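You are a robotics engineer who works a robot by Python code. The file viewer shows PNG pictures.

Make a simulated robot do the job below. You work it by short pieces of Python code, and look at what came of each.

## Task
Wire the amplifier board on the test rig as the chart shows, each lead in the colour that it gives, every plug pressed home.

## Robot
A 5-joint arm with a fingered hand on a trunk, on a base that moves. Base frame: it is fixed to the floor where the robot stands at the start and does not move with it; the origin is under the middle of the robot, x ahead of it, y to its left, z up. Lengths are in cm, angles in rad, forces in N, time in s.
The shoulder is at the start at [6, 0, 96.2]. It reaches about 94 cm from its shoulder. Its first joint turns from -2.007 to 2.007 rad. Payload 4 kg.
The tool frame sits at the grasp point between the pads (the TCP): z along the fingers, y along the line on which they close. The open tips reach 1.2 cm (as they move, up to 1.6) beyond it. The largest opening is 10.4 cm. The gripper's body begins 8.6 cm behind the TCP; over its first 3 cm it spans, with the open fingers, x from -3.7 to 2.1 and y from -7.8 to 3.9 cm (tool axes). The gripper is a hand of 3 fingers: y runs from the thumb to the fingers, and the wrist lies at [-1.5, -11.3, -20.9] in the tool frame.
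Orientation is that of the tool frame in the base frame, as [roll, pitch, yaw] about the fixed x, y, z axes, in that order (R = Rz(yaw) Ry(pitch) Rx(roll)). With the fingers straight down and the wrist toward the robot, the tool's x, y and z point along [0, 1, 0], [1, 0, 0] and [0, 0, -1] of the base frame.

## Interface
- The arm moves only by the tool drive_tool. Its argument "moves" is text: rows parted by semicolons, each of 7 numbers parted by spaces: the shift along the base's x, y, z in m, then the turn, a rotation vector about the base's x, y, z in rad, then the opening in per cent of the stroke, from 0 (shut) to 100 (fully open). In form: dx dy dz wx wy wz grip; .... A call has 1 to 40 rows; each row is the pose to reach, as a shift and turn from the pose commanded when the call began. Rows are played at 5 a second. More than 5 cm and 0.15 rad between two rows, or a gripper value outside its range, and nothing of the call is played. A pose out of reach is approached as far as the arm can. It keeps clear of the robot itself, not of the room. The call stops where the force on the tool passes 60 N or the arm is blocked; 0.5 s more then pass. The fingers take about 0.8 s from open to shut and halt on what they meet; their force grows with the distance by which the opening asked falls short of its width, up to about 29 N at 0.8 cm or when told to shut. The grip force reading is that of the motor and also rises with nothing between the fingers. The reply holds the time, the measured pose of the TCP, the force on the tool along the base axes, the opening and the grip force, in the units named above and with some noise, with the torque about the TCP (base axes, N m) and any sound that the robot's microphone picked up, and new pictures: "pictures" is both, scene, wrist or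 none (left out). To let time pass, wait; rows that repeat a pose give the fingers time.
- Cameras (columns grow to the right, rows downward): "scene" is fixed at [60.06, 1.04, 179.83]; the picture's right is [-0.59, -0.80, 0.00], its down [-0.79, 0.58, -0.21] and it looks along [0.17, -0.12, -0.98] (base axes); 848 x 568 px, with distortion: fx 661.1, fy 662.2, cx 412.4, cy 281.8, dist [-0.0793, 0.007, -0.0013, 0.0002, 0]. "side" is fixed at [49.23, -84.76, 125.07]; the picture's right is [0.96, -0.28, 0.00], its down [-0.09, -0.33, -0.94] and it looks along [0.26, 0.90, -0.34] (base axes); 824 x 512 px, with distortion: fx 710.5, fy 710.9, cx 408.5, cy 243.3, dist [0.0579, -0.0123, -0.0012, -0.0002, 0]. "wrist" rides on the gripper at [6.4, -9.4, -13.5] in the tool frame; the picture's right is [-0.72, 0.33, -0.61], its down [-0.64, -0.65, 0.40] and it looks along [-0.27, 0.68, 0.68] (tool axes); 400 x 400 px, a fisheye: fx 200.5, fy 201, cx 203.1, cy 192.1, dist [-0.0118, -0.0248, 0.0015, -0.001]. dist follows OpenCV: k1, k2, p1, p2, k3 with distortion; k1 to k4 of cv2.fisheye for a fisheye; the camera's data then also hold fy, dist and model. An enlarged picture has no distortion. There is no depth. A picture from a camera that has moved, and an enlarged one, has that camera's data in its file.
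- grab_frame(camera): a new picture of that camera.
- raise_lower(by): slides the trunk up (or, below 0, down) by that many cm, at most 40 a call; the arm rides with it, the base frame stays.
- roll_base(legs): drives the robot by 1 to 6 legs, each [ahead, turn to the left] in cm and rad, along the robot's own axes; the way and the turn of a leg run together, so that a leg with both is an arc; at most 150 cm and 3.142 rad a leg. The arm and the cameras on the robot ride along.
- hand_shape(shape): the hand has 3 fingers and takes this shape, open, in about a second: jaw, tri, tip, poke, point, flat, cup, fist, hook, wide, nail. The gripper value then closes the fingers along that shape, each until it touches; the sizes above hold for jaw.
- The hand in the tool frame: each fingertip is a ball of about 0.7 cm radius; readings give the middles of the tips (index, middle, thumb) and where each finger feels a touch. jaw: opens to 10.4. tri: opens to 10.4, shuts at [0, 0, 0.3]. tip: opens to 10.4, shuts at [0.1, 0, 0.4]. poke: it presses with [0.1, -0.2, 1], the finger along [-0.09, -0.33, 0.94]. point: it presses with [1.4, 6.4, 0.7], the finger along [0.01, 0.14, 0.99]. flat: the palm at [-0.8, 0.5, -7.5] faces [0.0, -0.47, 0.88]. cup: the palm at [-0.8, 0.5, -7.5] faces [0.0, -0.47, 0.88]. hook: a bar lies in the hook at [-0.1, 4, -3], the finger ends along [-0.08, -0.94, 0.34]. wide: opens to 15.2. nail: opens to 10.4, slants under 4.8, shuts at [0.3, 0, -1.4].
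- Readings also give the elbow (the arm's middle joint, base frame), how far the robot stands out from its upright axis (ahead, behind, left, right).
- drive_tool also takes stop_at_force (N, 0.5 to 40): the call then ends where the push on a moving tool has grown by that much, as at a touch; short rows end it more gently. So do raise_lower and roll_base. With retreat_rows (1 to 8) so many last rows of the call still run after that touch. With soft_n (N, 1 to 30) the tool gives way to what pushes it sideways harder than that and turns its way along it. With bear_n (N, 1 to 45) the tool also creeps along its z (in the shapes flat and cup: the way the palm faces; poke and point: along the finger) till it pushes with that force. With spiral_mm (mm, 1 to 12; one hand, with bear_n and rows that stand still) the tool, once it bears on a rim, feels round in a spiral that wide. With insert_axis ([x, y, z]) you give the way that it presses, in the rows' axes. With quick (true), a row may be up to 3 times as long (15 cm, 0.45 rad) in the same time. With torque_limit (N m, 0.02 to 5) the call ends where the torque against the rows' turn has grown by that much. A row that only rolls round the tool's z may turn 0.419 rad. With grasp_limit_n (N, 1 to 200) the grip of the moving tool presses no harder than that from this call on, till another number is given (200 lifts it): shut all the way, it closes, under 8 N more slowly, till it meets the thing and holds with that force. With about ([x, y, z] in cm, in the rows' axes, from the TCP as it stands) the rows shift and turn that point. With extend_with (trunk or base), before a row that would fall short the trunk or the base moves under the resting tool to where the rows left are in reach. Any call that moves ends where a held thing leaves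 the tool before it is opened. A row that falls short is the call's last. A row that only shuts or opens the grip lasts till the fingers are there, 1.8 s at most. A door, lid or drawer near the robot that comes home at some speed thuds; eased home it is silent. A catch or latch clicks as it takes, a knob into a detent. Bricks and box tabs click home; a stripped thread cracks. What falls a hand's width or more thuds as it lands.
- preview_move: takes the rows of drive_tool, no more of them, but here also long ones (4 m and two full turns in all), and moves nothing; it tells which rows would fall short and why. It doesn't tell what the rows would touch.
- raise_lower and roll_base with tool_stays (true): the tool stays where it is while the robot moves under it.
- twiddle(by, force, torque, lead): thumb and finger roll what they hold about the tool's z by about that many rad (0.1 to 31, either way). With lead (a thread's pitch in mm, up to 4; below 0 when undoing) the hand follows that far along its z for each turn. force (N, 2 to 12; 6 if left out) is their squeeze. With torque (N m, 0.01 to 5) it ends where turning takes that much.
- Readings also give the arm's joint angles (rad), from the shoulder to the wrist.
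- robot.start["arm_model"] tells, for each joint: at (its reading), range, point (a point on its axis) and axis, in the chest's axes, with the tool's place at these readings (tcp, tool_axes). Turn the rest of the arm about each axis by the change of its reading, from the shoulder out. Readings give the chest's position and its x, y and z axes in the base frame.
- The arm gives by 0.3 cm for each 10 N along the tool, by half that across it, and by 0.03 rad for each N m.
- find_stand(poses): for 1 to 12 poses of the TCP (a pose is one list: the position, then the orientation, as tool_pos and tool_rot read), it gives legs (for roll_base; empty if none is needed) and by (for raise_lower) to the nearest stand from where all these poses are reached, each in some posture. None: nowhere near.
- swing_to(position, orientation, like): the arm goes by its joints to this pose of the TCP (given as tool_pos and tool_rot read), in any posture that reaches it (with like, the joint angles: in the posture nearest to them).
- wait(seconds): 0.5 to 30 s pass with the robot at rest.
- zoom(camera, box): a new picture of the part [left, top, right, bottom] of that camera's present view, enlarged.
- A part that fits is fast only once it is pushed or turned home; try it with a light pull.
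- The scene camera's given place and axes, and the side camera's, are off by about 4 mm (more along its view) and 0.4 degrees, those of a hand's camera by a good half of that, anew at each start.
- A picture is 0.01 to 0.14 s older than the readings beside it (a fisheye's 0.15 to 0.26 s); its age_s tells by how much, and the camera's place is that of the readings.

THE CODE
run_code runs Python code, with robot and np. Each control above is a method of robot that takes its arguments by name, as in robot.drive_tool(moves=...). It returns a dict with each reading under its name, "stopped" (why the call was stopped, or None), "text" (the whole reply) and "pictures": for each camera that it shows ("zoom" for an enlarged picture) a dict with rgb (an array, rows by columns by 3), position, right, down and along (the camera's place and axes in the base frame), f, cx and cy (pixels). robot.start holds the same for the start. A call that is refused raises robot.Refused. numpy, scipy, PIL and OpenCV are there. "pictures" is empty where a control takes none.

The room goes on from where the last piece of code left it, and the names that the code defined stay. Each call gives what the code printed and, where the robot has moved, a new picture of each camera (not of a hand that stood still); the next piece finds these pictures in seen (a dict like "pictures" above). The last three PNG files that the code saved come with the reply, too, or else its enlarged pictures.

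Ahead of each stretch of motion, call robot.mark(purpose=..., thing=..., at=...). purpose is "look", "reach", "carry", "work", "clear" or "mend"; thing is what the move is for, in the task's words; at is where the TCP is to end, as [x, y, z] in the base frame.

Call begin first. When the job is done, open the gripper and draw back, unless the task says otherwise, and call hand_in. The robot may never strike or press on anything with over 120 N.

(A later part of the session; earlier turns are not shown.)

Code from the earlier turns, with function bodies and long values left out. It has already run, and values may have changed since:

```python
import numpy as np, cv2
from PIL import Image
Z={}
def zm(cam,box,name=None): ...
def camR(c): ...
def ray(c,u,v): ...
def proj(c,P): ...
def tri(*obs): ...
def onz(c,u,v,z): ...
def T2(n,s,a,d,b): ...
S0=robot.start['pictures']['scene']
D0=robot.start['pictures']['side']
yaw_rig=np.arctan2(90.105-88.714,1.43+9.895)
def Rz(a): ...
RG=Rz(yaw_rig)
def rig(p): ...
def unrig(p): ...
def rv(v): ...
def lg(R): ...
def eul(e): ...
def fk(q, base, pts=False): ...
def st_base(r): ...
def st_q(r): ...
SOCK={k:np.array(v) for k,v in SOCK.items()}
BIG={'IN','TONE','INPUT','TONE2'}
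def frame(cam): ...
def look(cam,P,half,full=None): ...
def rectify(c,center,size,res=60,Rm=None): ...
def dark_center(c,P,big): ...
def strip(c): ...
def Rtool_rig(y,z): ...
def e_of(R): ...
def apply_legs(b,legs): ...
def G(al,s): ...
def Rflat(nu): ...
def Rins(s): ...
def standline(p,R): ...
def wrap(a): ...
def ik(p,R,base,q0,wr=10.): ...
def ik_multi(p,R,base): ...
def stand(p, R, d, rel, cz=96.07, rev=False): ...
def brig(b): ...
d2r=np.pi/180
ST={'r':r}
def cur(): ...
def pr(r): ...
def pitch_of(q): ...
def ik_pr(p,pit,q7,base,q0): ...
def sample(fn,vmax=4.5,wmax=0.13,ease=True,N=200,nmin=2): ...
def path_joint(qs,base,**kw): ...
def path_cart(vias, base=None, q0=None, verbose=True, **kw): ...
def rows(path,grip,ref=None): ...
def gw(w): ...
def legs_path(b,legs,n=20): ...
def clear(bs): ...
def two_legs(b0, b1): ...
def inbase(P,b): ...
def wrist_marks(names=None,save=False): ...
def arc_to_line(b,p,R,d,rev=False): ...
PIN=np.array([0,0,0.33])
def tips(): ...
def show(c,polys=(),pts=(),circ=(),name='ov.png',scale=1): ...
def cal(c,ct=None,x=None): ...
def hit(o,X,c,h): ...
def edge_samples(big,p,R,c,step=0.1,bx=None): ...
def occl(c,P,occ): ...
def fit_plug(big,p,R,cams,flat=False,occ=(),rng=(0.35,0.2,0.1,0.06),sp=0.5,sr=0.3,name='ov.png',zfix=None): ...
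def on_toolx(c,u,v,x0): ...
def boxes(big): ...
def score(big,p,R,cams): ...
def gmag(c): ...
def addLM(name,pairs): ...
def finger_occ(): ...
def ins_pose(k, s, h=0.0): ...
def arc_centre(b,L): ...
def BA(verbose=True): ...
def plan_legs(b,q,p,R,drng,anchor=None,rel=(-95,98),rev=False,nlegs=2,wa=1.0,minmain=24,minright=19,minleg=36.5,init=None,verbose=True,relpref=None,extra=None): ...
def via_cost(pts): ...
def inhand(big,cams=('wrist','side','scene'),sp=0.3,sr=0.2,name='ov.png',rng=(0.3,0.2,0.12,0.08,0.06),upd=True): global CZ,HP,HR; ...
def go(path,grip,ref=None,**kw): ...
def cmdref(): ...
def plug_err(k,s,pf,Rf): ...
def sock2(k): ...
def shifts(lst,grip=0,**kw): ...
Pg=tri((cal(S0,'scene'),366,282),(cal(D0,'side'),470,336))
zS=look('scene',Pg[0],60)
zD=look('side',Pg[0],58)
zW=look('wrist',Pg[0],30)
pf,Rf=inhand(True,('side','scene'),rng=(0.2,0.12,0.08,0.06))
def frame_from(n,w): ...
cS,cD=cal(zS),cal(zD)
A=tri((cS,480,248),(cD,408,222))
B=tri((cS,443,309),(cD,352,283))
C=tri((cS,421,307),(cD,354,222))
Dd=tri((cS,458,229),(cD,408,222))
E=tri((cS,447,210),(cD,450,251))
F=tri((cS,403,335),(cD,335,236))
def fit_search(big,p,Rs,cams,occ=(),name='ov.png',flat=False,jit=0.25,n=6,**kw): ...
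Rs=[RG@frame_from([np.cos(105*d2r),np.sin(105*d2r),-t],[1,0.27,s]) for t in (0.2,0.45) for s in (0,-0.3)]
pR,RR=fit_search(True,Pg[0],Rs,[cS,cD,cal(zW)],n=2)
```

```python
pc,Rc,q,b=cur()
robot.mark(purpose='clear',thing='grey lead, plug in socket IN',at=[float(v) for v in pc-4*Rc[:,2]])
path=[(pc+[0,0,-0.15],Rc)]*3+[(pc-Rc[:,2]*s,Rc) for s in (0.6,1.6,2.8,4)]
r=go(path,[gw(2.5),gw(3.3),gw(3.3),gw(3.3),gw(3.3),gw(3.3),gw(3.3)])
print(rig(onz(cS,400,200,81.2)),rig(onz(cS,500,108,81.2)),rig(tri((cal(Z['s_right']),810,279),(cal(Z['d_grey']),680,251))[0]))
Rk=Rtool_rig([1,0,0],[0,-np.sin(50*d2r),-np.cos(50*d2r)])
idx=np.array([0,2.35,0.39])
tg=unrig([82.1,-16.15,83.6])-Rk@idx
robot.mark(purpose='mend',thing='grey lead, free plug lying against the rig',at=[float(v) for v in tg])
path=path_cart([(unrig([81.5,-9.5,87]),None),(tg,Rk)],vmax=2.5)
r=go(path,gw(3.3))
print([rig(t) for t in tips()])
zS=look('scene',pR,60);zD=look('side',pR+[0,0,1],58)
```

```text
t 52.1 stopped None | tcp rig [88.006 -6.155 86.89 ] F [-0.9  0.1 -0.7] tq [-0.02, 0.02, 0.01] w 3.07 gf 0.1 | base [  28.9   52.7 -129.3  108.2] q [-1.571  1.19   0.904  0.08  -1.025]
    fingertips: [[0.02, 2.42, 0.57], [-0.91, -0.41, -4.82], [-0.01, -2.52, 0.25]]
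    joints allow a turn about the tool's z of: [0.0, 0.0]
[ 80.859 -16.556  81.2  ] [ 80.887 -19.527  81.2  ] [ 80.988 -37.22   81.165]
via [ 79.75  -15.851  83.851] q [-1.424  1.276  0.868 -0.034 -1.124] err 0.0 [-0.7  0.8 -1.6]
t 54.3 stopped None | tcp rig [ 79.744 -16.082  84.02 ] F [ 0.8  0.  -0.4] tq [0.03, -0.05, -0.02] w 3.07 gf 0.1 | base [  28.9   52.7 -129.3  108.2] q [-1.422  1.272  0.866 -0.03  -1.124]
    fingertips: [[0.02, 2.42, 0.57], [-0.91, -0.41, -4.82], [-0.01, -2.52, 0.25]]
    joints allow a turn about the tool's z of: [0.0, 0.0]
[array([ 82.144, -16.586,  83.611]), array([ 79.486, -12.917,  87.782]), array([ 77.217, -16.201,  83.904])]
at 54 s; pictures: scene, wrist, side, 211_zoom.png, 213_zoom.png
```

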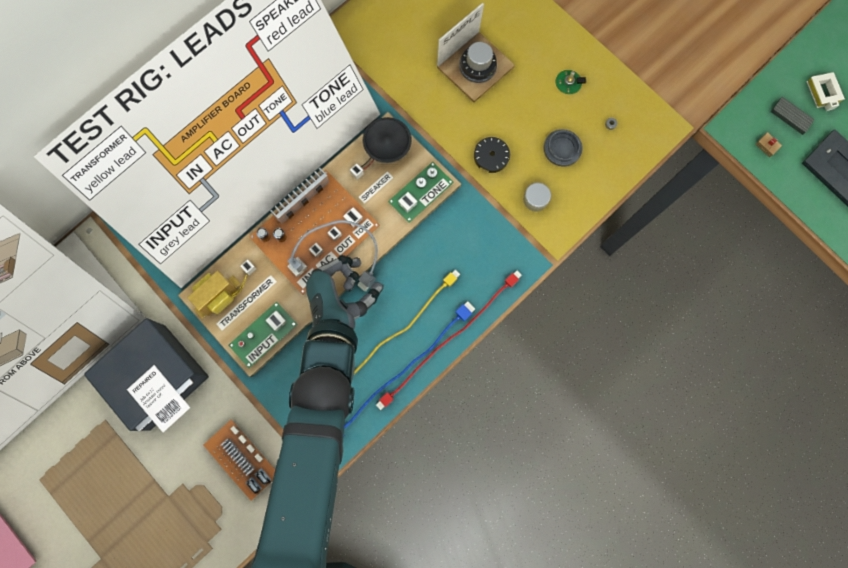

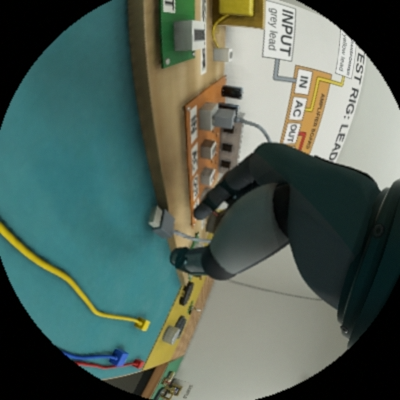

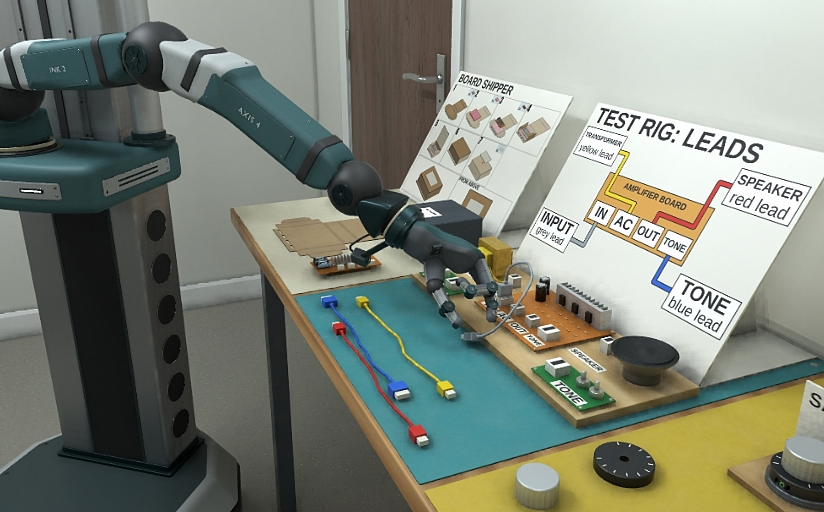

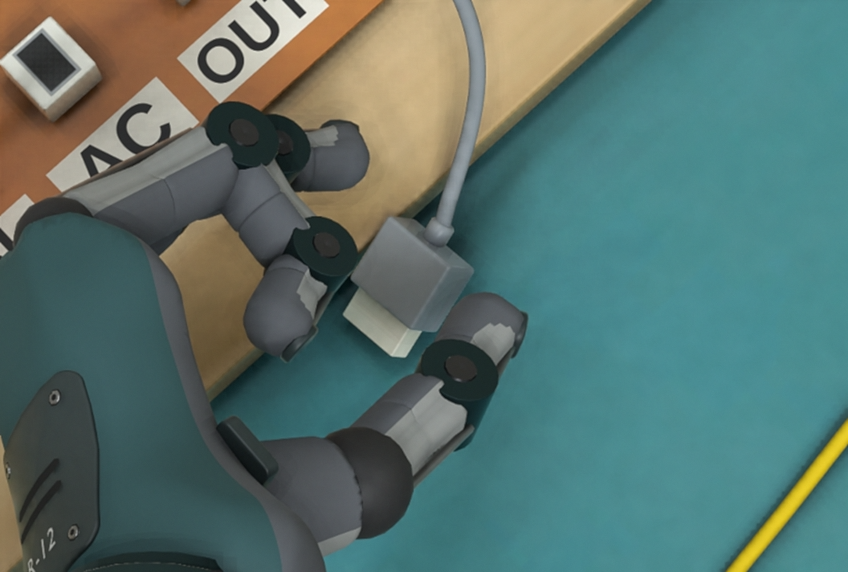

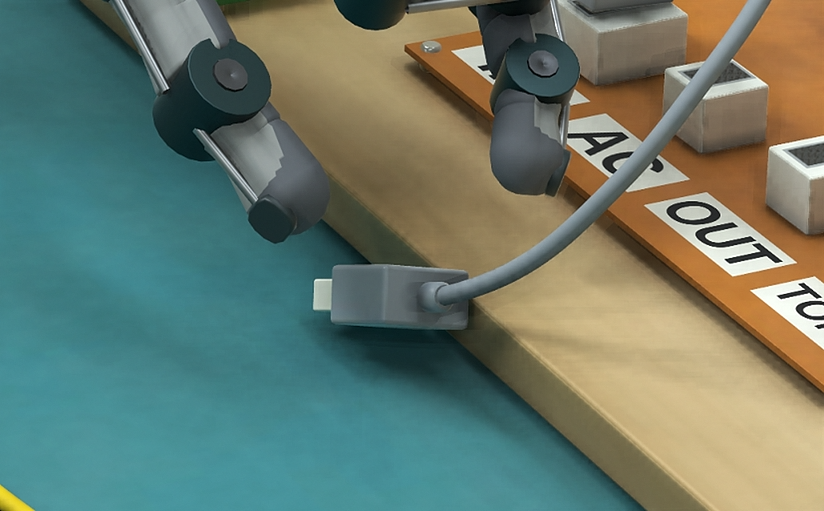

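```python
i0=rig(tips()[0])
P=[(82.0,-16.4,82.8),(81.8,-16.3,82.2),(81.3,-16.3,82.12),(80.9,-16.3,82.1),(80.5,-16.3,82.02),(80.15,-16.3,81.8),(79.85,-16.25,81.5),(79.5,-16.2,81.3),(79.0,-16.2,81.2),(78.5,-16.2,81.15),(78.1,-16.2,81.15)]
r=shifts([np.array(x)-i0 for x in P],grip=gw(3.3),stop_at_force=5)
print([rig(t) for t in tips()])
zS=look('scene',pR-unrig([2,0,0]),60);zD=look('side',pR-unrig([2,0,-1]),58)
```

```text
t 57.4 stopped None | tcp rig [ 75.801 -15.376  81.53 ] F [ 0.6  0.  -0.4] tq [-0.02, -0.01, -0.01] w 3.07 gf 0.1 | base [  28.9   52.7 -129.3  108.2] q [-1.391  1.216  1.066 -0.175 -1.141]
    fingertips: [[0.02, 2.42, 0.57], [-0.91, -0.41, -4.82], [-0.01, -2.52, 0.25]]
    joints allow a turn about the tool's z of: [0.0, 0.0]
[array([ 78.185, -15.934,  81.101]), array([ 75.648, -12.163,  85.256]), array([ 73.271, -15.445,  81.443])]
at 57 s; pictures: scene, wrist, side, 217_zoom.png, 219_zoom.png
```

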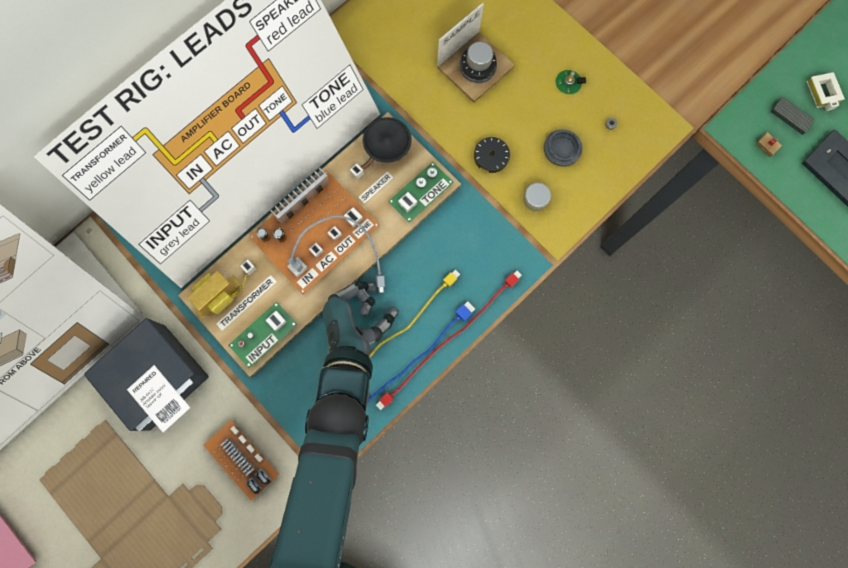

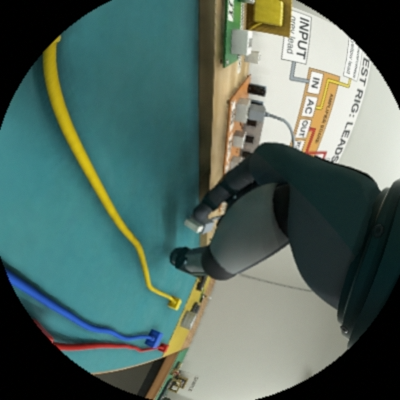

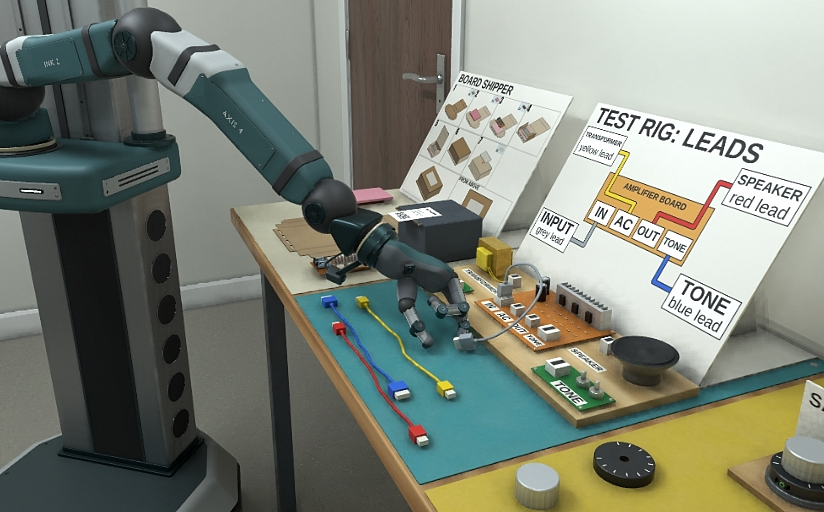

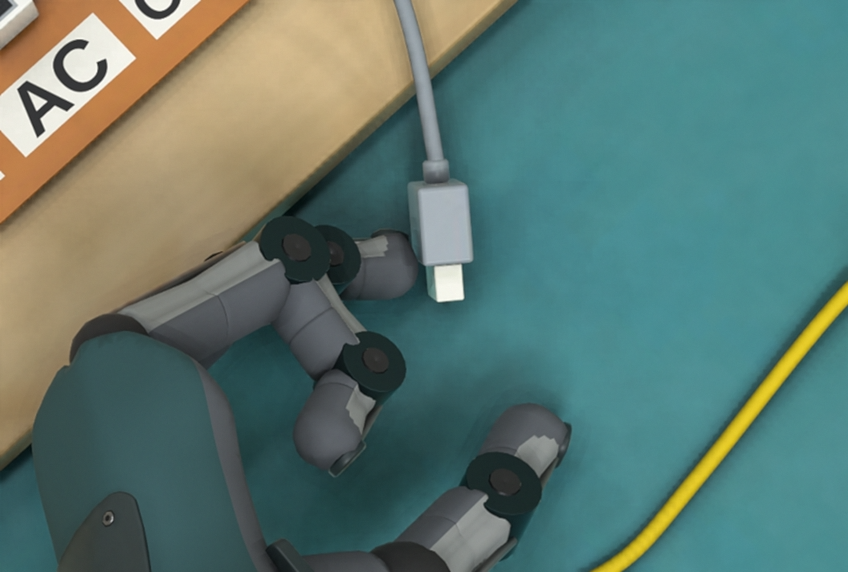

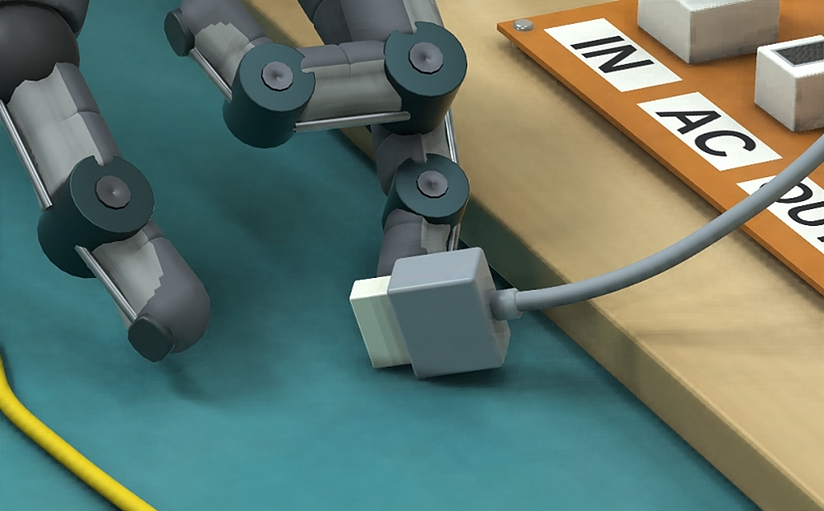

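```python
cS,cD=cal(zS),cal(zD)
P=tri((cS,441,222),(cD,448,315));print(rig(P[0]),P[1])
Rs=[RG@frame_from([np.cos(nu*d2r),np.sin(nu*d2r),0],[0,0,-1]) for nu in (135,145)]
pR,RR=fit_search(True,P[0],Rs,[cS,cD],n=3)
print('index to plug (plug axes)',RR.T@(tips()[0]-pR))
```

```text
[ 78.144 -17.346  81.221] [0.003, 0.003]
score 10.0 centre [ 78.172 -17.325  81.266] w [ 0.324 -0.056 -0.944] n [-0.746  0.599 -0.292] u [0.582 0.799 0.152] nu 141.2 {'n': 300, 'inl': 0.97}
index to plug (plug axes) [0.082 0.871 1.094]
at 57 s; pictures: ov.png
```

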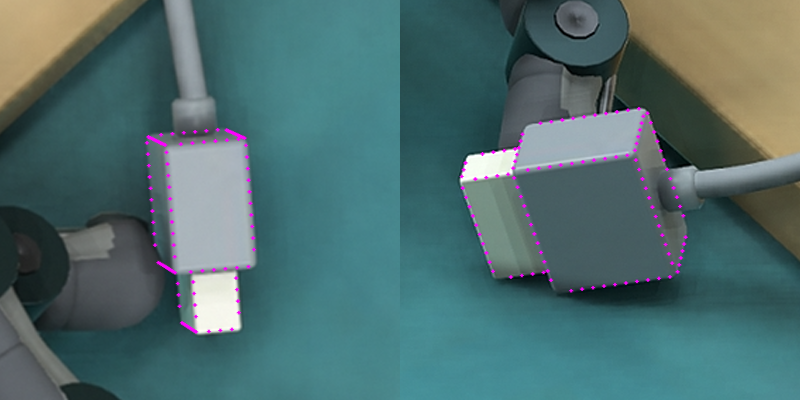

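```python
pc,Rc,q,b=cur()
robot.mark(purpose='clear',thing='grey lead, free plug',at=[float(v) for v in pc+unrig([-1,4.5,6])])
path=path_cart([(pc+unrig([-0.1,1.0,0.6]),None),(pc+unrig([-1,4.5,6]),pitch_of(q),q[4])],vmax=1.2)
r=go(path,gw(3.3))
zS=look('scene',pR,60);zD=look('side',pR,58)
```

```text
t 59.7 stopped None | tcp rig [ 74.945 -10.858  87.46 ] F [ 0.3 -0.3  0. ] tq [0.03, 0.04, 0.01] w 3.07 gf 0.1 | base [  28.9   52.7 -129.3  108.2] q [-1.421  0.977  1.363 -0.234 -1.136]
    fingertips: [[0.02, 2.42, 0.57], [-0.91, -0.41, -4.82], [-0.01, -2.52, 0.25]]
    joints allow a turn about the tool's z of: [0.0, 0.0]
at 60 s; pictures: scene, wrist, side, 223_zoom.png, 225_zoom.png
```

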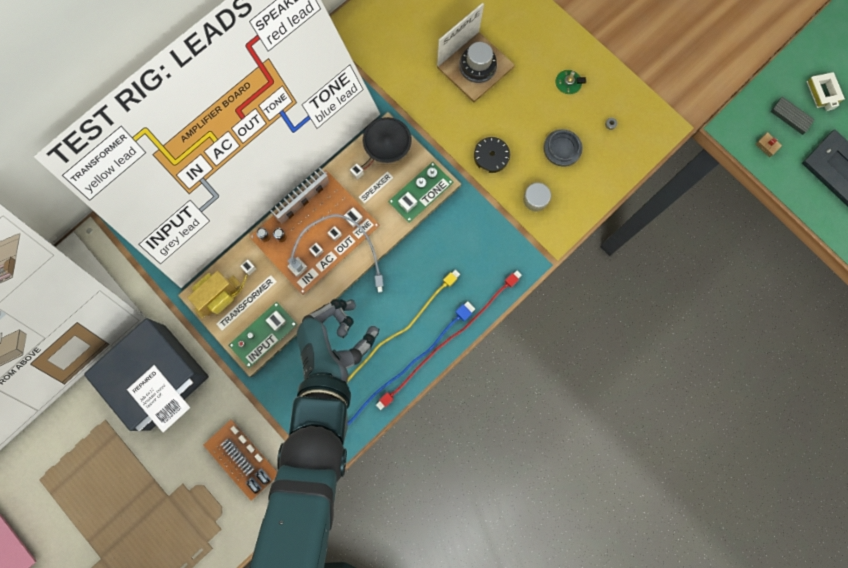

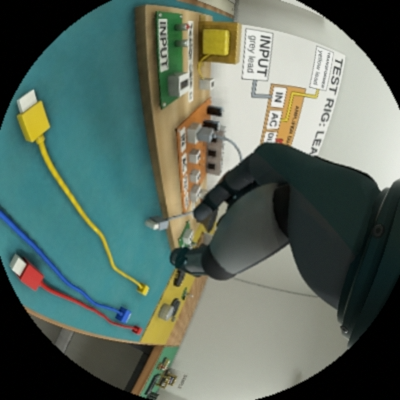

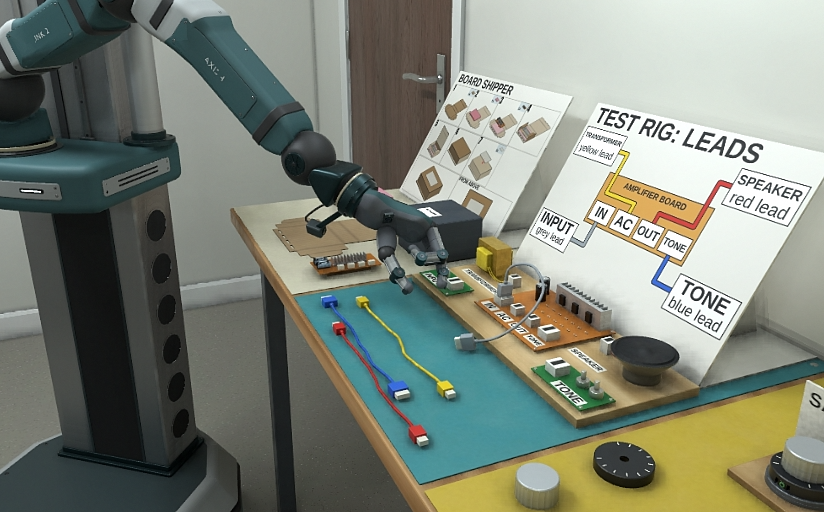

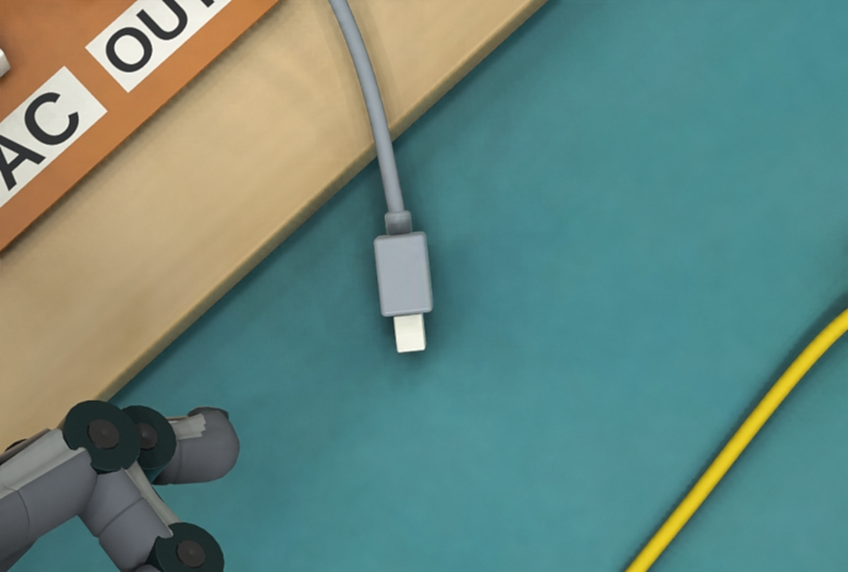

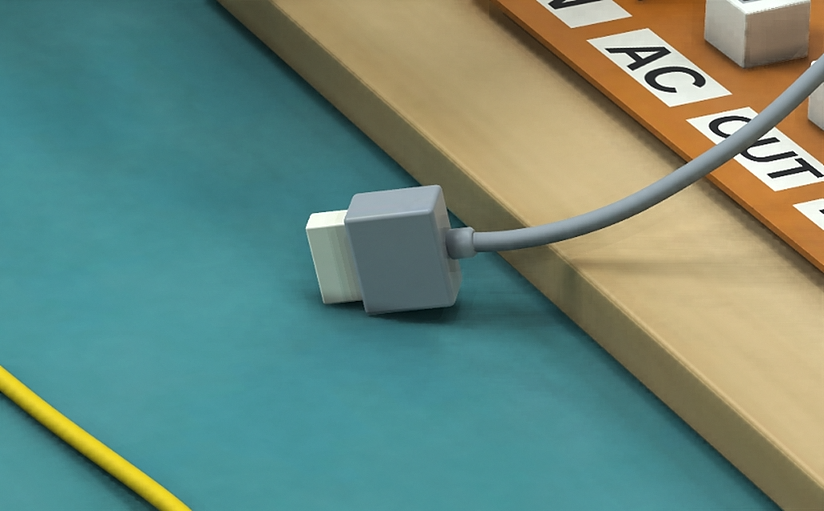

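```python
cS,cD=cal(zS),cal(zD)
pR,RR=fit_search(True,pR,[RR],[cS,cD],n=3)
cS2=look('scene',unrig([85,-16,85]),80);cD2=look('side',unrig([85,-16,85]),80)
Image.fromarray(cS2['rgb']).save('a.png');Image.fromarray(cD2['rgb']).save('b.png')
```

```text
score 10.81 centre [ 78.325 -17.221  81.175] w [ 0.226 -0.099 -0.969] n [-0.773  0.587 -0.24 ] u [0.593 0.803 0.056] nu 142.8 {'n': 316, 'inl': 0.9}
at 60 s; pictures: ov.png, a.png, b.png
```

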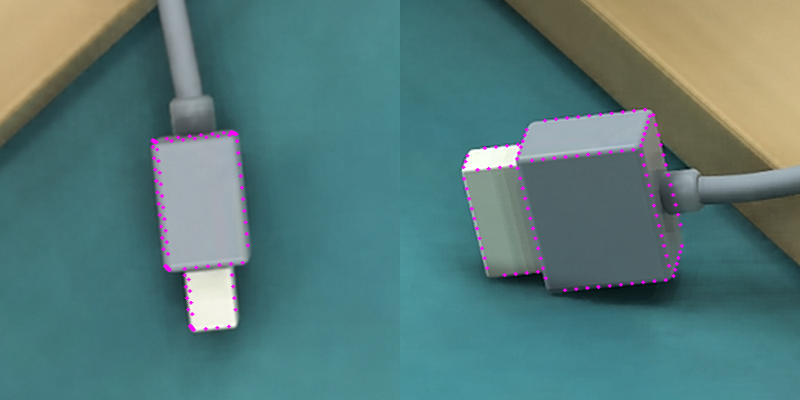

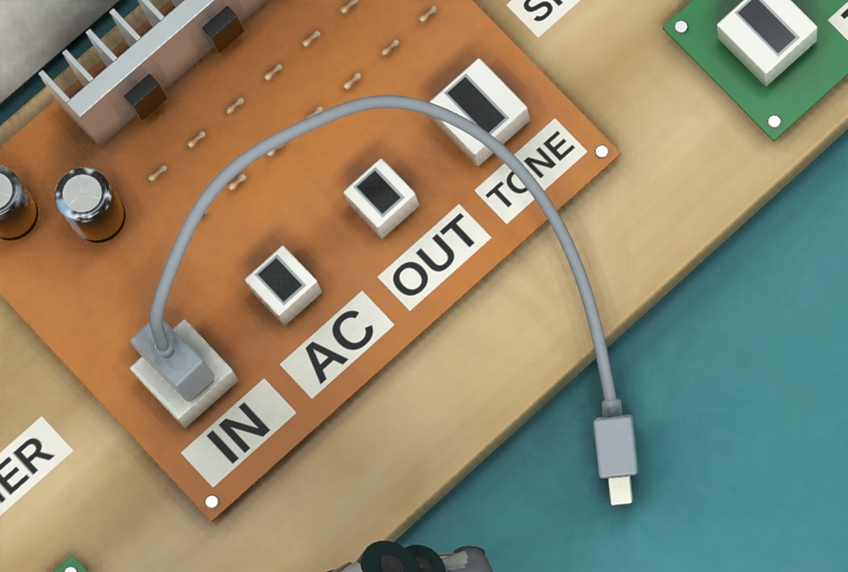

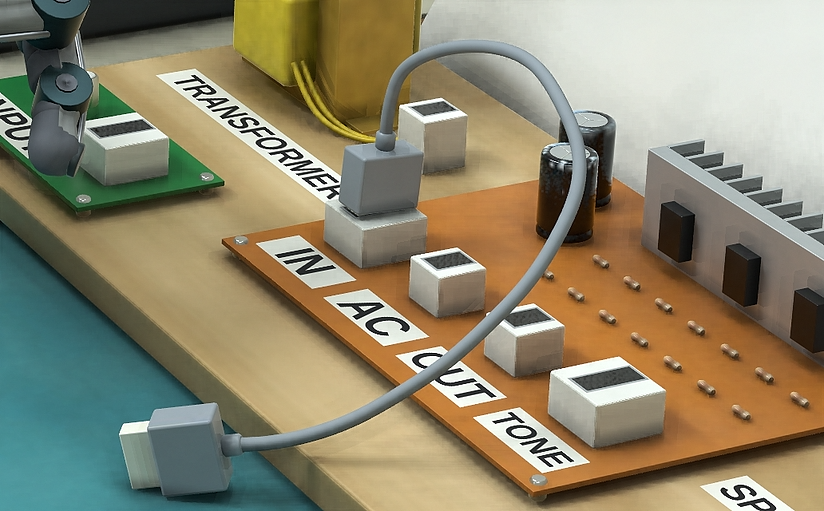

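```python
from scipy.interpolate import splprep, splev
def curve3d(c1,u1,c2,u2,n=120):
    def dens(u):
        u=np.array(u,float);t,_=splprep(u.T,s=0,k=min(3,len(u)-1));return np.array(splev(np.linspace(0,1,n),t)).T
    U1,U2=dens(u1),dens(u2);r1=[ray(c1,*u) for u in U1];r2=[ray(c2,*u) for u in U2]
    d1=np.array([r[1] for r in r1]);d2=np.array([r[1] for r in r2]);bb=r2[0][0]-r1[0][0]
    N=np.cross(d1[:,None],d2[None]);E=abs(N@bb)/np.linalg.norm(N,axis=-1)
    C=np.full((n,n),1e9);C[0,0]=E[0,0]
    for i in range(n):
        for j in range(n):
            if i or j: C[i,j]=E[i,j]+min(C[i-1,j]+0.03 if i else 1e9,C[i,j-1]+0.03 if j else 1e9,C[i-1,j-1] if i and j else 1e9)
    i=j=n-1;P=[]
    while i or j:
        P.append(tri((c1,*U1[i]),(c2,*U2[j]))[0])
        o=[(C[i-1,j-1],-1,-1) if i and j else (1e9,0,0),(C[i-1,j]+.03,-1,0) if i else (1e9,0,0),(C[i,j-1]+.03,0,-1) if j else (1e9,0,0)]
        _,a,b_=min(o);i+=a;j+=b_
    P=np.array(P[::-1]);t,_=splprep((P+np.random.RandomState(0).randn(*P.shape)*1e-4).T,s=len(P)*0.01);return np.array(splev(np.linspace(0,1,50),t)).T
cabG=curve3d(cal(cS2),[(163,342),(157,315),(175,262),(205,203),(250,157),(320,119),(390,102),(450,117),(510,160),(556,220),(590,300),(611,400)],cal(cD2),[(385,132),(390,90),(415,58),(470,46),(530,62),(570,115),(577,180),(545,260),(490,325),(420,380),(330,428),(242,443)])
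print((cabG@RG)[::4],np.linalg.norm(np.diff(cabG,axis=0),axis=1).sum())
def hand_spheres(w=3.2):
    h=w/2+0.8
    ch=[[(0,h,.4,.8),(0,h+.8,-.9,.95),(0.1,2.9+.45*h,-3.3,1.0),(.5,3.3,-7.5,1.2)],[(-.9,-.4,-4.7,.8),(-1.1,.35,-3.05,.95),(-1.1,3.1,-2.9,1.),(-1.3,3,-7.3,1.3)],
        [(0,-h,.25,.9),(0,-h-1,-1.6,1.),(0,-3.1-.5*h,-4.8,1.25),(-.2,-3.8,-7.5,1.8)],[(-.7,2,-8.8,2.2),(-1,-2,-11,2.7),(-1.3,-5,-13,3.1),(-1.5,-7.1,-15.3,3.8),(-1.5,-9,-18,3.8),(-1.5,-11.3,-20.9,4.3)],[(1.5,-7.5,-15.5,.7),(6.7,-10,-14.3,.7)],[(6.6,-9.9,-14.1,1.6)]]
    out=[]
    for c in ch:
        c=np.array(c,float);out.append(c[0])
        for a,b_ in zip(c,c[1:]): out+=[a+(b_-a)*f for f in (1/3,2/3,1)]
    return np.array(out)
def world_spheres(p,R,w=3.2):
    H=hand_spheres(w);return p+H[:,:3]@R.T,H[:,3]
C,rad=world_spheres(*cur()[:2],3.1)
a=look('scene',cur()[0]+unrig([-4,6,8]),130);b_=look('side',cur()[0]+unrig([-4,6,8]),130)
i1=show(cal(a),circ=zip(C,rad),name=None);i2=show(cal(b_),circ=zip(C,rad),pts=cabG,name=None)
Image.fromarray(np.vstack([i1[:,:824],i2])).save('ov.png')
```

```text
[[ 88.141  -9.469  85.415]
 [ 88.563 -10.091  87.212]
 [ 89.057 -11.485  88.333]
 [ 89.414 -13.286  88.91 ]
 [ 89.445 -15.145  89.055]
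 [ 89.117 -16.886  88.723]
 [ 88.465 -18.4    87.871]
 [ 87.456 -19.5    86.742]
 [ 86.121 -20.099  85.532]
 [ 84.571 -20.232  84.329]
 [ 82.924 -19.946  83.213]
 [ 81.296 -19.282  82.263]
 [ 79.804 -18.285  81.56 ]] 23.4943705110728
at 60 s; pictures: ov.png
```

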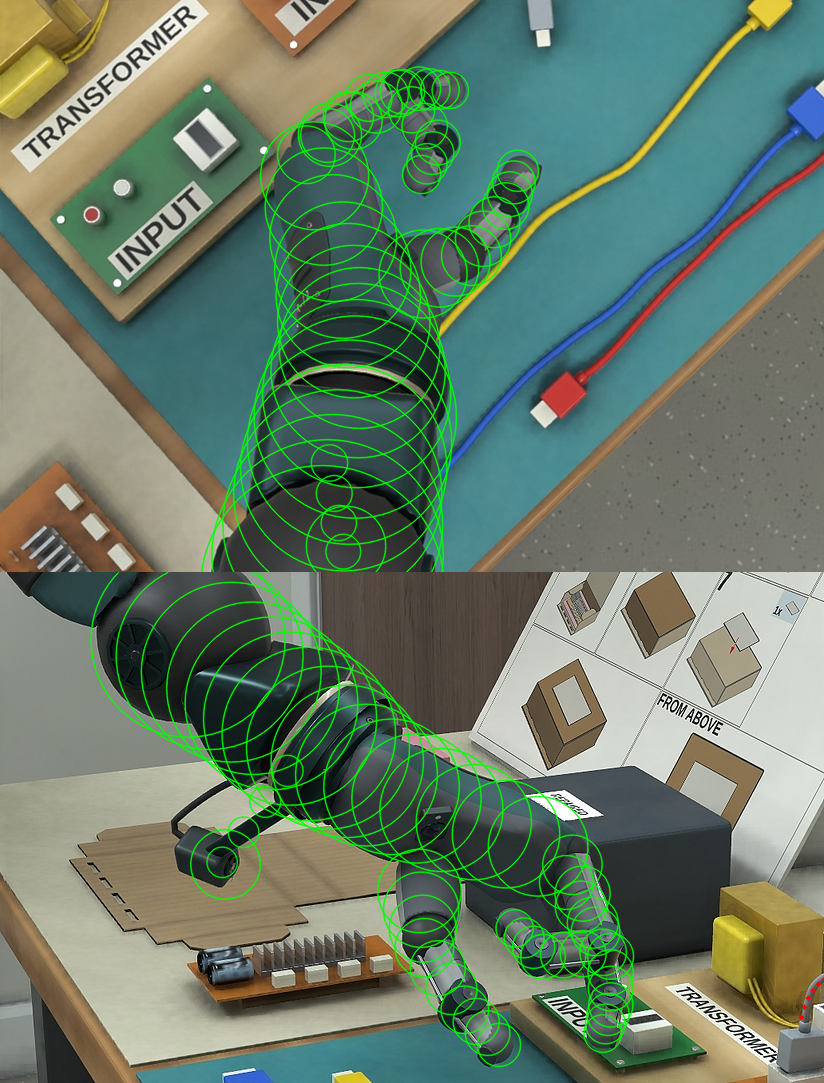

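```python
cs,cd=cal(S0,'scene'),cal(D0,'side')
for n,a,b_ in [('trafo',(cal(Z['s_left']),242,143),(cal(Z['d_left']),584,97)),('trafo',(cal(Z['s_left']),191,79),(cal(Z['d_left']),676,80)),('trafo',(cal(Z['s_left']),92,272),(cal(Z['d_left']),468,22)),('sink',(cal(Z['s_board']),127,133),(cal(Z['d_board']),551,56)),('spk',(cs,387,138),(cd,645,350)),('box',(cs,203,372),(cd,431,229)),('box',(cs,147,318),(cd,481,217)),('box',(cs,85,372),(cd,447,200))]:
    o=tri(a,b_);print(n,rig(o[0]),o[1])
print(rig(onz(cs,251,375,81.17)),rig(onz(cs,326,173,85.2)),rig(onz(cs,363,138,84.3)),rig(onz(cs,125,428,88)))
BOX={'table':((61.9,160),(-150,58),(70,80.03)),'wood':((80.9,99),(-37.3,7),(80,81.17)),'pcb':((84.5,98.7),(-23.3,-7),(81,81.7)),'pcbI':((81.5,86.5),(-3.8,6.5),(81,81.7)),'pcbT':((81.7,86.7),(-36.6,-26.5),(81,81.7)),
'cap1':((94.6,96),(-9.8,-8.4),(81,84.3)),'cap2':((92.9,94.3),(-11.5,-10.1),(81,84.3)),'sink':((95.4,98.5),(-22.6,-11.5),(81,85.1)),'trafo':((91.8,94.6),(-1.6,4.6),(81,86)),'coil':((90.5,96),(0,3.1),(82,85)),
'spk':((90.3,97.5),(-36.2,-29),(81,84.3)),'pots':((84.2,86.2),(-35.7,-31.3),(81,83.6)),'rca':((84.6,85.6),(2,4.8),(81,83)),'blackbox':((81,95),(9.5,24),(80,88.5)),'pcb2':((64,74),(15,22),(80,83))}
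for k,P in SOCK.items():
    c=rig(P);h=1.04 if k in BIG else 0.74;BOX['s'+k]=((c[0]-h,c[0]+h),(c[1]-h,c[1]+h),(81,c[2]))
CAB={'grey':cabG}
PLUGGED={}
def plugbox(k):
    c=rig(SOCK[k]);h=1.0 if k in BIG else 0.7;BOX['p'+k]=((c[0]-h,c[0]+h),(c[1]-.55,c[1]+.55),(c[2],c[2]+1.7))
plugbox('IN')
def clearance(p,R,w=3.2,skip=(),top=3,extra=None):
    C,rad=world_spheres(p,R,w)
    if extra is not None: C=np.vstack([C,extra[0]]);rad=np.r_[rad,extra[1]]
    Cr=C@RG;out=[]
    for k,bx in BOX.items():
        if k in skip: continue
        bx=np.array(bx);d=np.linalg.norm(np.maximum(0,np.maximum(bx[:,0]-Cr,Cr-bx[:,1])),axis=1)-rad;out.append((round(float(d.min()),1),k,int(d.argmin())))
    d=((99.0+0.543*(Cr[:,2]-80))-Cr[:,0])*0.879-rad;out.append((round(float(d.min()),1),'chart',int(d.argmin())))
    for k,P in CAB.items():
        if k in skip: continue
        d=np.linalg.norm(C[:,None]-P[None],axis=-1).min(1)-rad-0.17;out.append((round(float(d.min()),1),'cord '+k,int(d.argmin())))
    return sorted(out)[:top]
n=RR[:,1];up=-RR[:,0]
Pg=np.c_[np.cross(n,up),n,up]
for al in (40,50,55,60,65,70):
    R=Pg@G(al*d2r,-1);p=pR-R@PIN;W,az,pit=standline(p,R)
    # insertion with the hand toward the robot
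    Pi=RG@np.c_[[0,1,0],[0,0,-1],[-1,0,0]].astype(float);Rt=Pi@G(al*d2r,-1);pt=SOCK['INPUT']+[0,0,.86]-Rt@PIN;W2,az2,pit2=standline(pt,Rt)
    print(al,'pick plane az',round(np.degrees(wrap(az+np.pi-yaw_rig))),'pitch',round(np.degrees(pit)),'W',rig(W).round(1),clearance(p,R,2.8,skip=('table',)),'| ins az',round(np.degrees(az2-yaw_rig)),rig(W2).round(1),clearance(pt,Rt,1.0,skip=('grey','sINPUT')))
```

```text
trafo [92.09  -0.375 86.119] [0.036, 0.036]
trafo [94.568 -0.536 86.252] [0.061, 0.061]
trafo [92.008  5.268 86.247] [0.042, 0.042]
sink [ 95.153 -12.259  84.628] [0.002, 0.002]
spk [ 93.296 -32.928  84.792] [0.074, 0.074]
box [85.062 10.183 87.077] [0.57, 0.57]
box [95.731 11.371 87.564] [0.07, 0.07]
box [95.412 22.954 87.552] [0.509, 0.509]
[80.836  6.401 81.17 ] [ 95.378 -22.224  85.2  ] [ 96.097 -30.393  84.3  ] [85.79  23.223 88.   ]
40 pick plane az 14 pitch 43 W [ 93.5 -15.6  99.9] [(0.1, 'wood', 21), (1.4, 'cord grey', 20), (2.4, 'pcb', 24)] | ins az -50 [69.3  9.6 99.1] [(1.2, 'pcbI', 0), (1.7, 'rca', 21), (1.8, 'wood', 0)]
50 pick plane az 22 pitch 49 W [ 90.8 -13.7 101.5] [(0.2, 'wood', 21), (1.4, 'cord grey', 20), (2.8, 'pcb', 24)] | ins az -45 [66.9  9.6 96.3] [(1.3, 'pcbI', 20), (1.7, 'rca', 21), (1.8, 'wood', 20)]
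55 pick plane az 26 pitch 51 W [ 89.4 -12.7 102.2] [(0.3, 'wood', 21), (1.5, 'cord grey', 20), (3.0, 'pcb', 24)] | ins az -43 [65.8  9.6 94.8] [(1.2, 'pcbI', 20), (1.7, 'rca', 21), (1.8, 'wood', 20)]
60 pick plane az 32 pitch 53 W [ 87.9 -11.7 102.6] [(0.3, 'wood', 21), (1.5, 'cord grey', 20), (3.2, 'pcb', 23)] | ins az -41 [65.   9.6 93.1] [(1.2, 'pcbI', 20), (1.7, 'rca', 21), (1.8, 'wood', 20)]
65 pick plane az 38 pitch 55 W [ 86.4 -10.6 102.9] [(0.4, 'wood', 21), (1.5, 'cord grey', 20), (3.3, 'pcb', 23)] | ins az -40 [64.2  9.6 91.4] [(1.2, 'pcbI', 20), (1.7, 'rca', 21), (1.8, 'wood', 20)]
70 pick plane az 45 pitch 56 W [ 84.9  -9.5 103.1] [(0.4, 'wood', 20), (1.5, 'cord grey', 20), (3.5, 'pcb', 23)] | ins az -39 [63.6  9.6 89.7] [(1.2, 'pcbI', 20), (1.6, 'rca', 21), (1.7, 'wood', 16)]
at 60 s; pictures: none, as the robot has not moved
```

```python
BOX['trafo']=((92,94.7),(-0.55,5.3),(81,86.3));BOX['spk']=((89.6,97),(-36.6,-29.2),(81,84.8));BOX['blackbox']=((84.5,96.5),(9.8,23.5),(80,88));BOX['sink']=((95.1,98),(-22.4,-12.1),(81,84.9))
al=45*d2r
Rg=Pg@G(al,-1);pin=pR-0.05*n+0.15*up;pg_=pin-Rg@PIN
print(clearance(pg_,Rg,2.6,skip=('table',)))
Pi=RG@np.c_[[0,1,0],[0,0,-1],[-1,0,0]].astype(float);Rt=Pi@G(al,-1);pt=SOCK['INPUT']+[0,0,.9]-Rt@PIN
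for d in (50,56,60,64):
    bb=stand(pg_,Rg,d,85*d2r,cz=108.2,rev=True);o=ik_multi(pg_,Rg,bb);print('pick',d,brig(bb),o[0],round(o[1],2),np.degrees(o[2]).round(1),clear(bb))
for d in (50,56,60,64):
    bb=stand(pt,Rt,d,80*d2r,cz=108.2);o=ik_multi(pt,Rt,bb);print('ins',d,brig(bb),o[0],round(o[1],2),clear(bb))
print(cur()[2])
```

```text
[(0.3, 'wood', 21), (1.3, 'cord grey', 20), (2.7, 'pcb', 24)]
pick 50 [ 42.2 -24.1 -67.7 108.2] [-1.484  0.823  1.738  1.352  2.31 ] 0.0 [-0. -0.  0.] {'main': 19.7, 'right': 47.4, 'legR': 57.7, 'legL': 79.2}
pick 56 [ 36.5 -25.9 -67.7 108.2] [-1.484  0.946  1.471  1.495  2.31 ] 0.0 [-0. -0.  0.] {'main': 25.4, 'right': 45.6, 'legR': 57.7, 'legL': 82.8}
pick 60 [ 32.7 -27.1 -67.7 108.2] [-1.484  1.045  1.262  1.605  2.31 ] 0.0 [-0. -0.  0.] {'main': 29.2, 'right': 44.4, 'legR': 58.1, 'legL': 85.4}
pick 64 [ 28.8 -28.2 -67.7 108.2] [-1.484  1.17   1.005  1.738  2.31 ] 0.0 [-0. -0.  0.] {'main': 33.1, 'right': 43.3, 'legR': 58.7, 'legL': 88.1}
ins 50 [  37.4   50.9 -126.8  108.2] [-1.396  0.896  1.715 -0.44   1.029] 0.0 {'main': 24.5, 'right': 122.4, 'legR': 132.3, 'legL': 29.9}
ins 56 [  33.3   55.3 -126.8  108.2] [-1.396  1.013  1.447 -0.29   1.029] 0.0 {'main': 28.6, 'right': 126.8, 'legR': 137.3, 'legL': 34.3}
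ins 60 [  30.6   58.2 -126.8  108.2] [-1.396  1.11   1.236 -0.175  1.029] 0.0 {'main': 31.3, 'right': 129.7, 'legR': 140.6, 'legL': 37.4}
ins 64 [  27.8   61.1 -126.8  108.2] [-1.396  1.234  0.973 -0.037  1.029] 0.0 {'main': 34.1, 'right': 132.6, 'legR': 144.0, 'legL': 40.8}
[-1.421  0.977  1.363 -0.234 -1.136]
at 60 s; pictures: none, as the robot has not moved
```

```python
def path_clear(path,w=3.2,skip=()):
    best=None
    for i,(P,Q) in enumerate(path):
        c=clearance(P,Q,w,skip,1)[0]
        if best is None or c[0]<best[0][0]: best=(c,i)
    return best
def legs_clear(b,q,L,w=3.2,skip=()):
    return path_clear([fk(q,np.r_[x,b[3]]) for x in legs_path(b,L,8)],w,skip)
pc,Rc,q,b=cur()
bb=stand(pg_,Rg,60,85*d2r,cz=b[3],rev=True)
L=arc_to_line(b,pg_,Rg,60,rev=True);e=np.r_[apply_legs(b,L),b[3]];print(L,brig(e),clear(legs_path(b,L)))
qh=ik_multi(pg_+unrig([-3,0,14]),Rg,e)[0];print(qh)
qv=ik_pr(fk(qh,e)[0],pitch_of(qh),qh[4],e,qh)
path=path_joint([q,qv],b,wmax=0.14);print(len(path),path_clear(path),np.array([rig(P) for P,_ in path])[::4].round(0).tolist())
print(legs_clear(b,qv,L),[rig(fk(qv,np.r_[x,b[3]])[0]).round(0).tolist() for x in legs_path(b,L,5)])
print(robot.preview_move(moves=rows(path,gw(2.6)))['text'])
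```

```text
[[88.14084031113738, 1.4230930078663817]] [ 30.9 -28.2 -47.8 108.2] {'main': 31.0, 'right': 43.3, 'legR': 57.8, 'legL': 38.5}
[-1.158  0.728  1.417  1.767  2.325]
32 ((1.9, 'table', 0), 10) [[74.0, -11.0, 87.0], [71.0, -8.0, 85.0], [67.0, -4.0, 84.0], [64.0, -1.0, 84.0], [60.0, 2.0, 85.0], [57.0, 4.0, 88.0], [53.0, 7.0, 90.0], [49.0, 9.0, 93.0]]
((12.8, 'cord grey', 23), 8) [[46.0, 10.0, 96.0], [48.0, 2.0, 96.0], [53.0, -6.0, 96.0], [59.0, -12.0, 96.0], [67.0, -16.0, 96.0], [75.0, -17.0, 96.0]]
would fall short: row 26 (row 26: the arm can't take that pose from this posture; short by 1.5 cm and 6.196 rad; no clear posture reaches the last pose from here; it does with the tool turned by [-0.227, -0.087, -0.105] rad about the base axes; with extend_with the robot looks for a place from which the rows are in reach)
fingertips at the last pose, as now bent (base frame): [[42.2, 16.7, 95.1], [44.0, 14.0, 100.3], [46.8, 14.9, 95.5]]
at 60 s; pictures: scene, wrist, side
```

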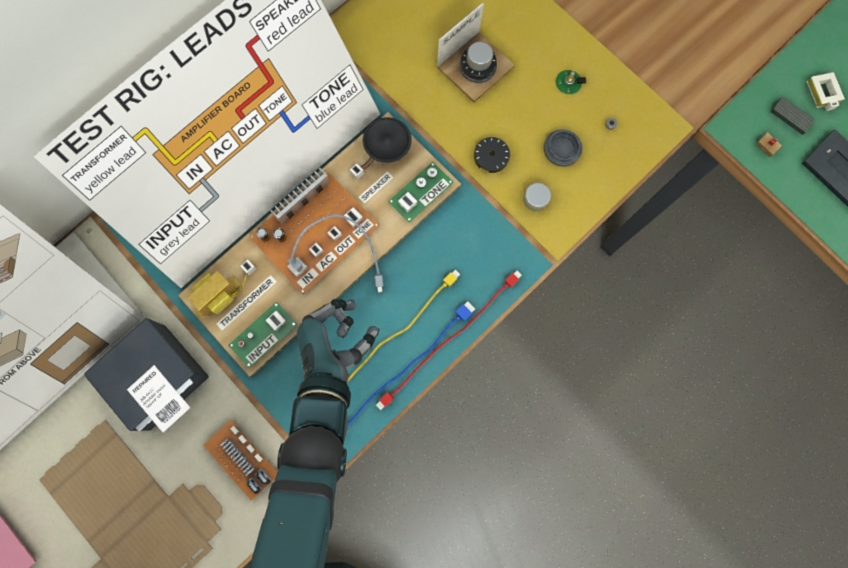

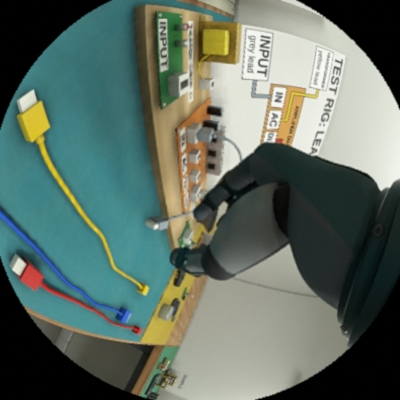

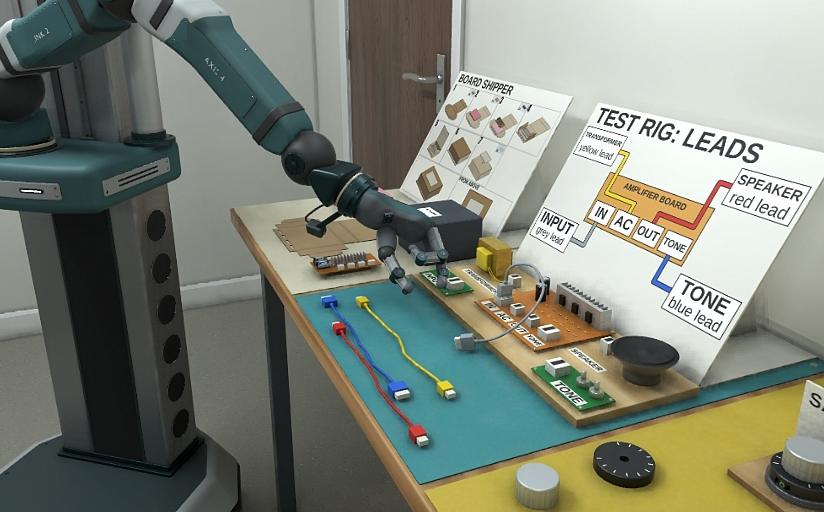

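```python
f=0.75;pit1=pitch_of(q)+f*(pitch_of(qh)-pitch_of(q));q71=q[4]+f*(qh[4]-q[4])
qm=ik_pr(pg_+unrig([-2,0,15]),pit1,q71,e,qh);pm=fk(qm,b)[0];print(qm,rig(pm))
path=path_cart([(pc+0.3*(pm-pc)+[0,0,2.5],None),(pm,pit1,q71)],wmax=0.135);print(len(path),path_clear(path),legs_clear(b,qm,L),np.linalg.norm(lg(path[-1][1]@Rc.T)))
pv=robot.preview_move(moves=rows(path,gw(2.6)))['text'];print(pv)
if pv.startswith('every'):
    robot.mark(purpose='reach',thing='grey lead, free plug',at=[float(v) for v in pg_])
    r=go(path,[gw(3.3),gw(2.8)])
    r=pr(robot.roll_base(legs=L))
    pc,Rc,q,b=cur();o=ik_multi(pg_,Rg,b);print(o[0],o[1],np.degrees(rig(o[2])))
```

```text
[-1.103  0.487  1.691  1.283  1.46 ] [46.256  9.233 96.615]
26 ((6.6, 'table', 0), 0) ((12.1, 'cord grey', 3), 8) 3.009501491140314
every row is in reach
fingertips at the last pose, as now bent (base frame): [[43.0, 14.2, 94.9], [42.7, 12.7, 100.8], [46.6, 15.7, 97.9]]
t 65.4 stopped None | tcp rig [46.17  9.15 96.76] F [-0.3  0.3 -0.3] tq [0.0, -0.01, -0.02] w 2.88 gf 0.0 | base [  28.8   52.7 -129.3  108.2] q [-1.096  0.48   1.695  1.279  1.452]
    fingertips: [[-0.03, 2.17, 0.38], [-0.91, -0.41, -4.82], [0.06, -2.17, 0.3]]
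    joints allow a turn about the tool's z of: [0.0, -0.175]
t 70.5 stopped None | tcp rig [ 77.097 -14.094  96.66 ] F [ 0.7 -0.1 -0.8] tq [-0.02, -0.01, -0.01] w 2.88 gf 0.1 | base [ 31.5 -25.6 -46.7 108.1] q [-1.098  0.482  1.695  1.278  1.452]
    fingertips: [[-0.03, 2.17, 0.38], [-0.91, -0.41, -4.82], [0.06, -2.17, 0.3]]
    cut short: leg 1
[-1.063  1.005  1.344  1.563  2.273] 0.0025060628266424883 [ 1.426  0.361 -1.6  ]
at 70 s; pictures: scene, wrist, side
```

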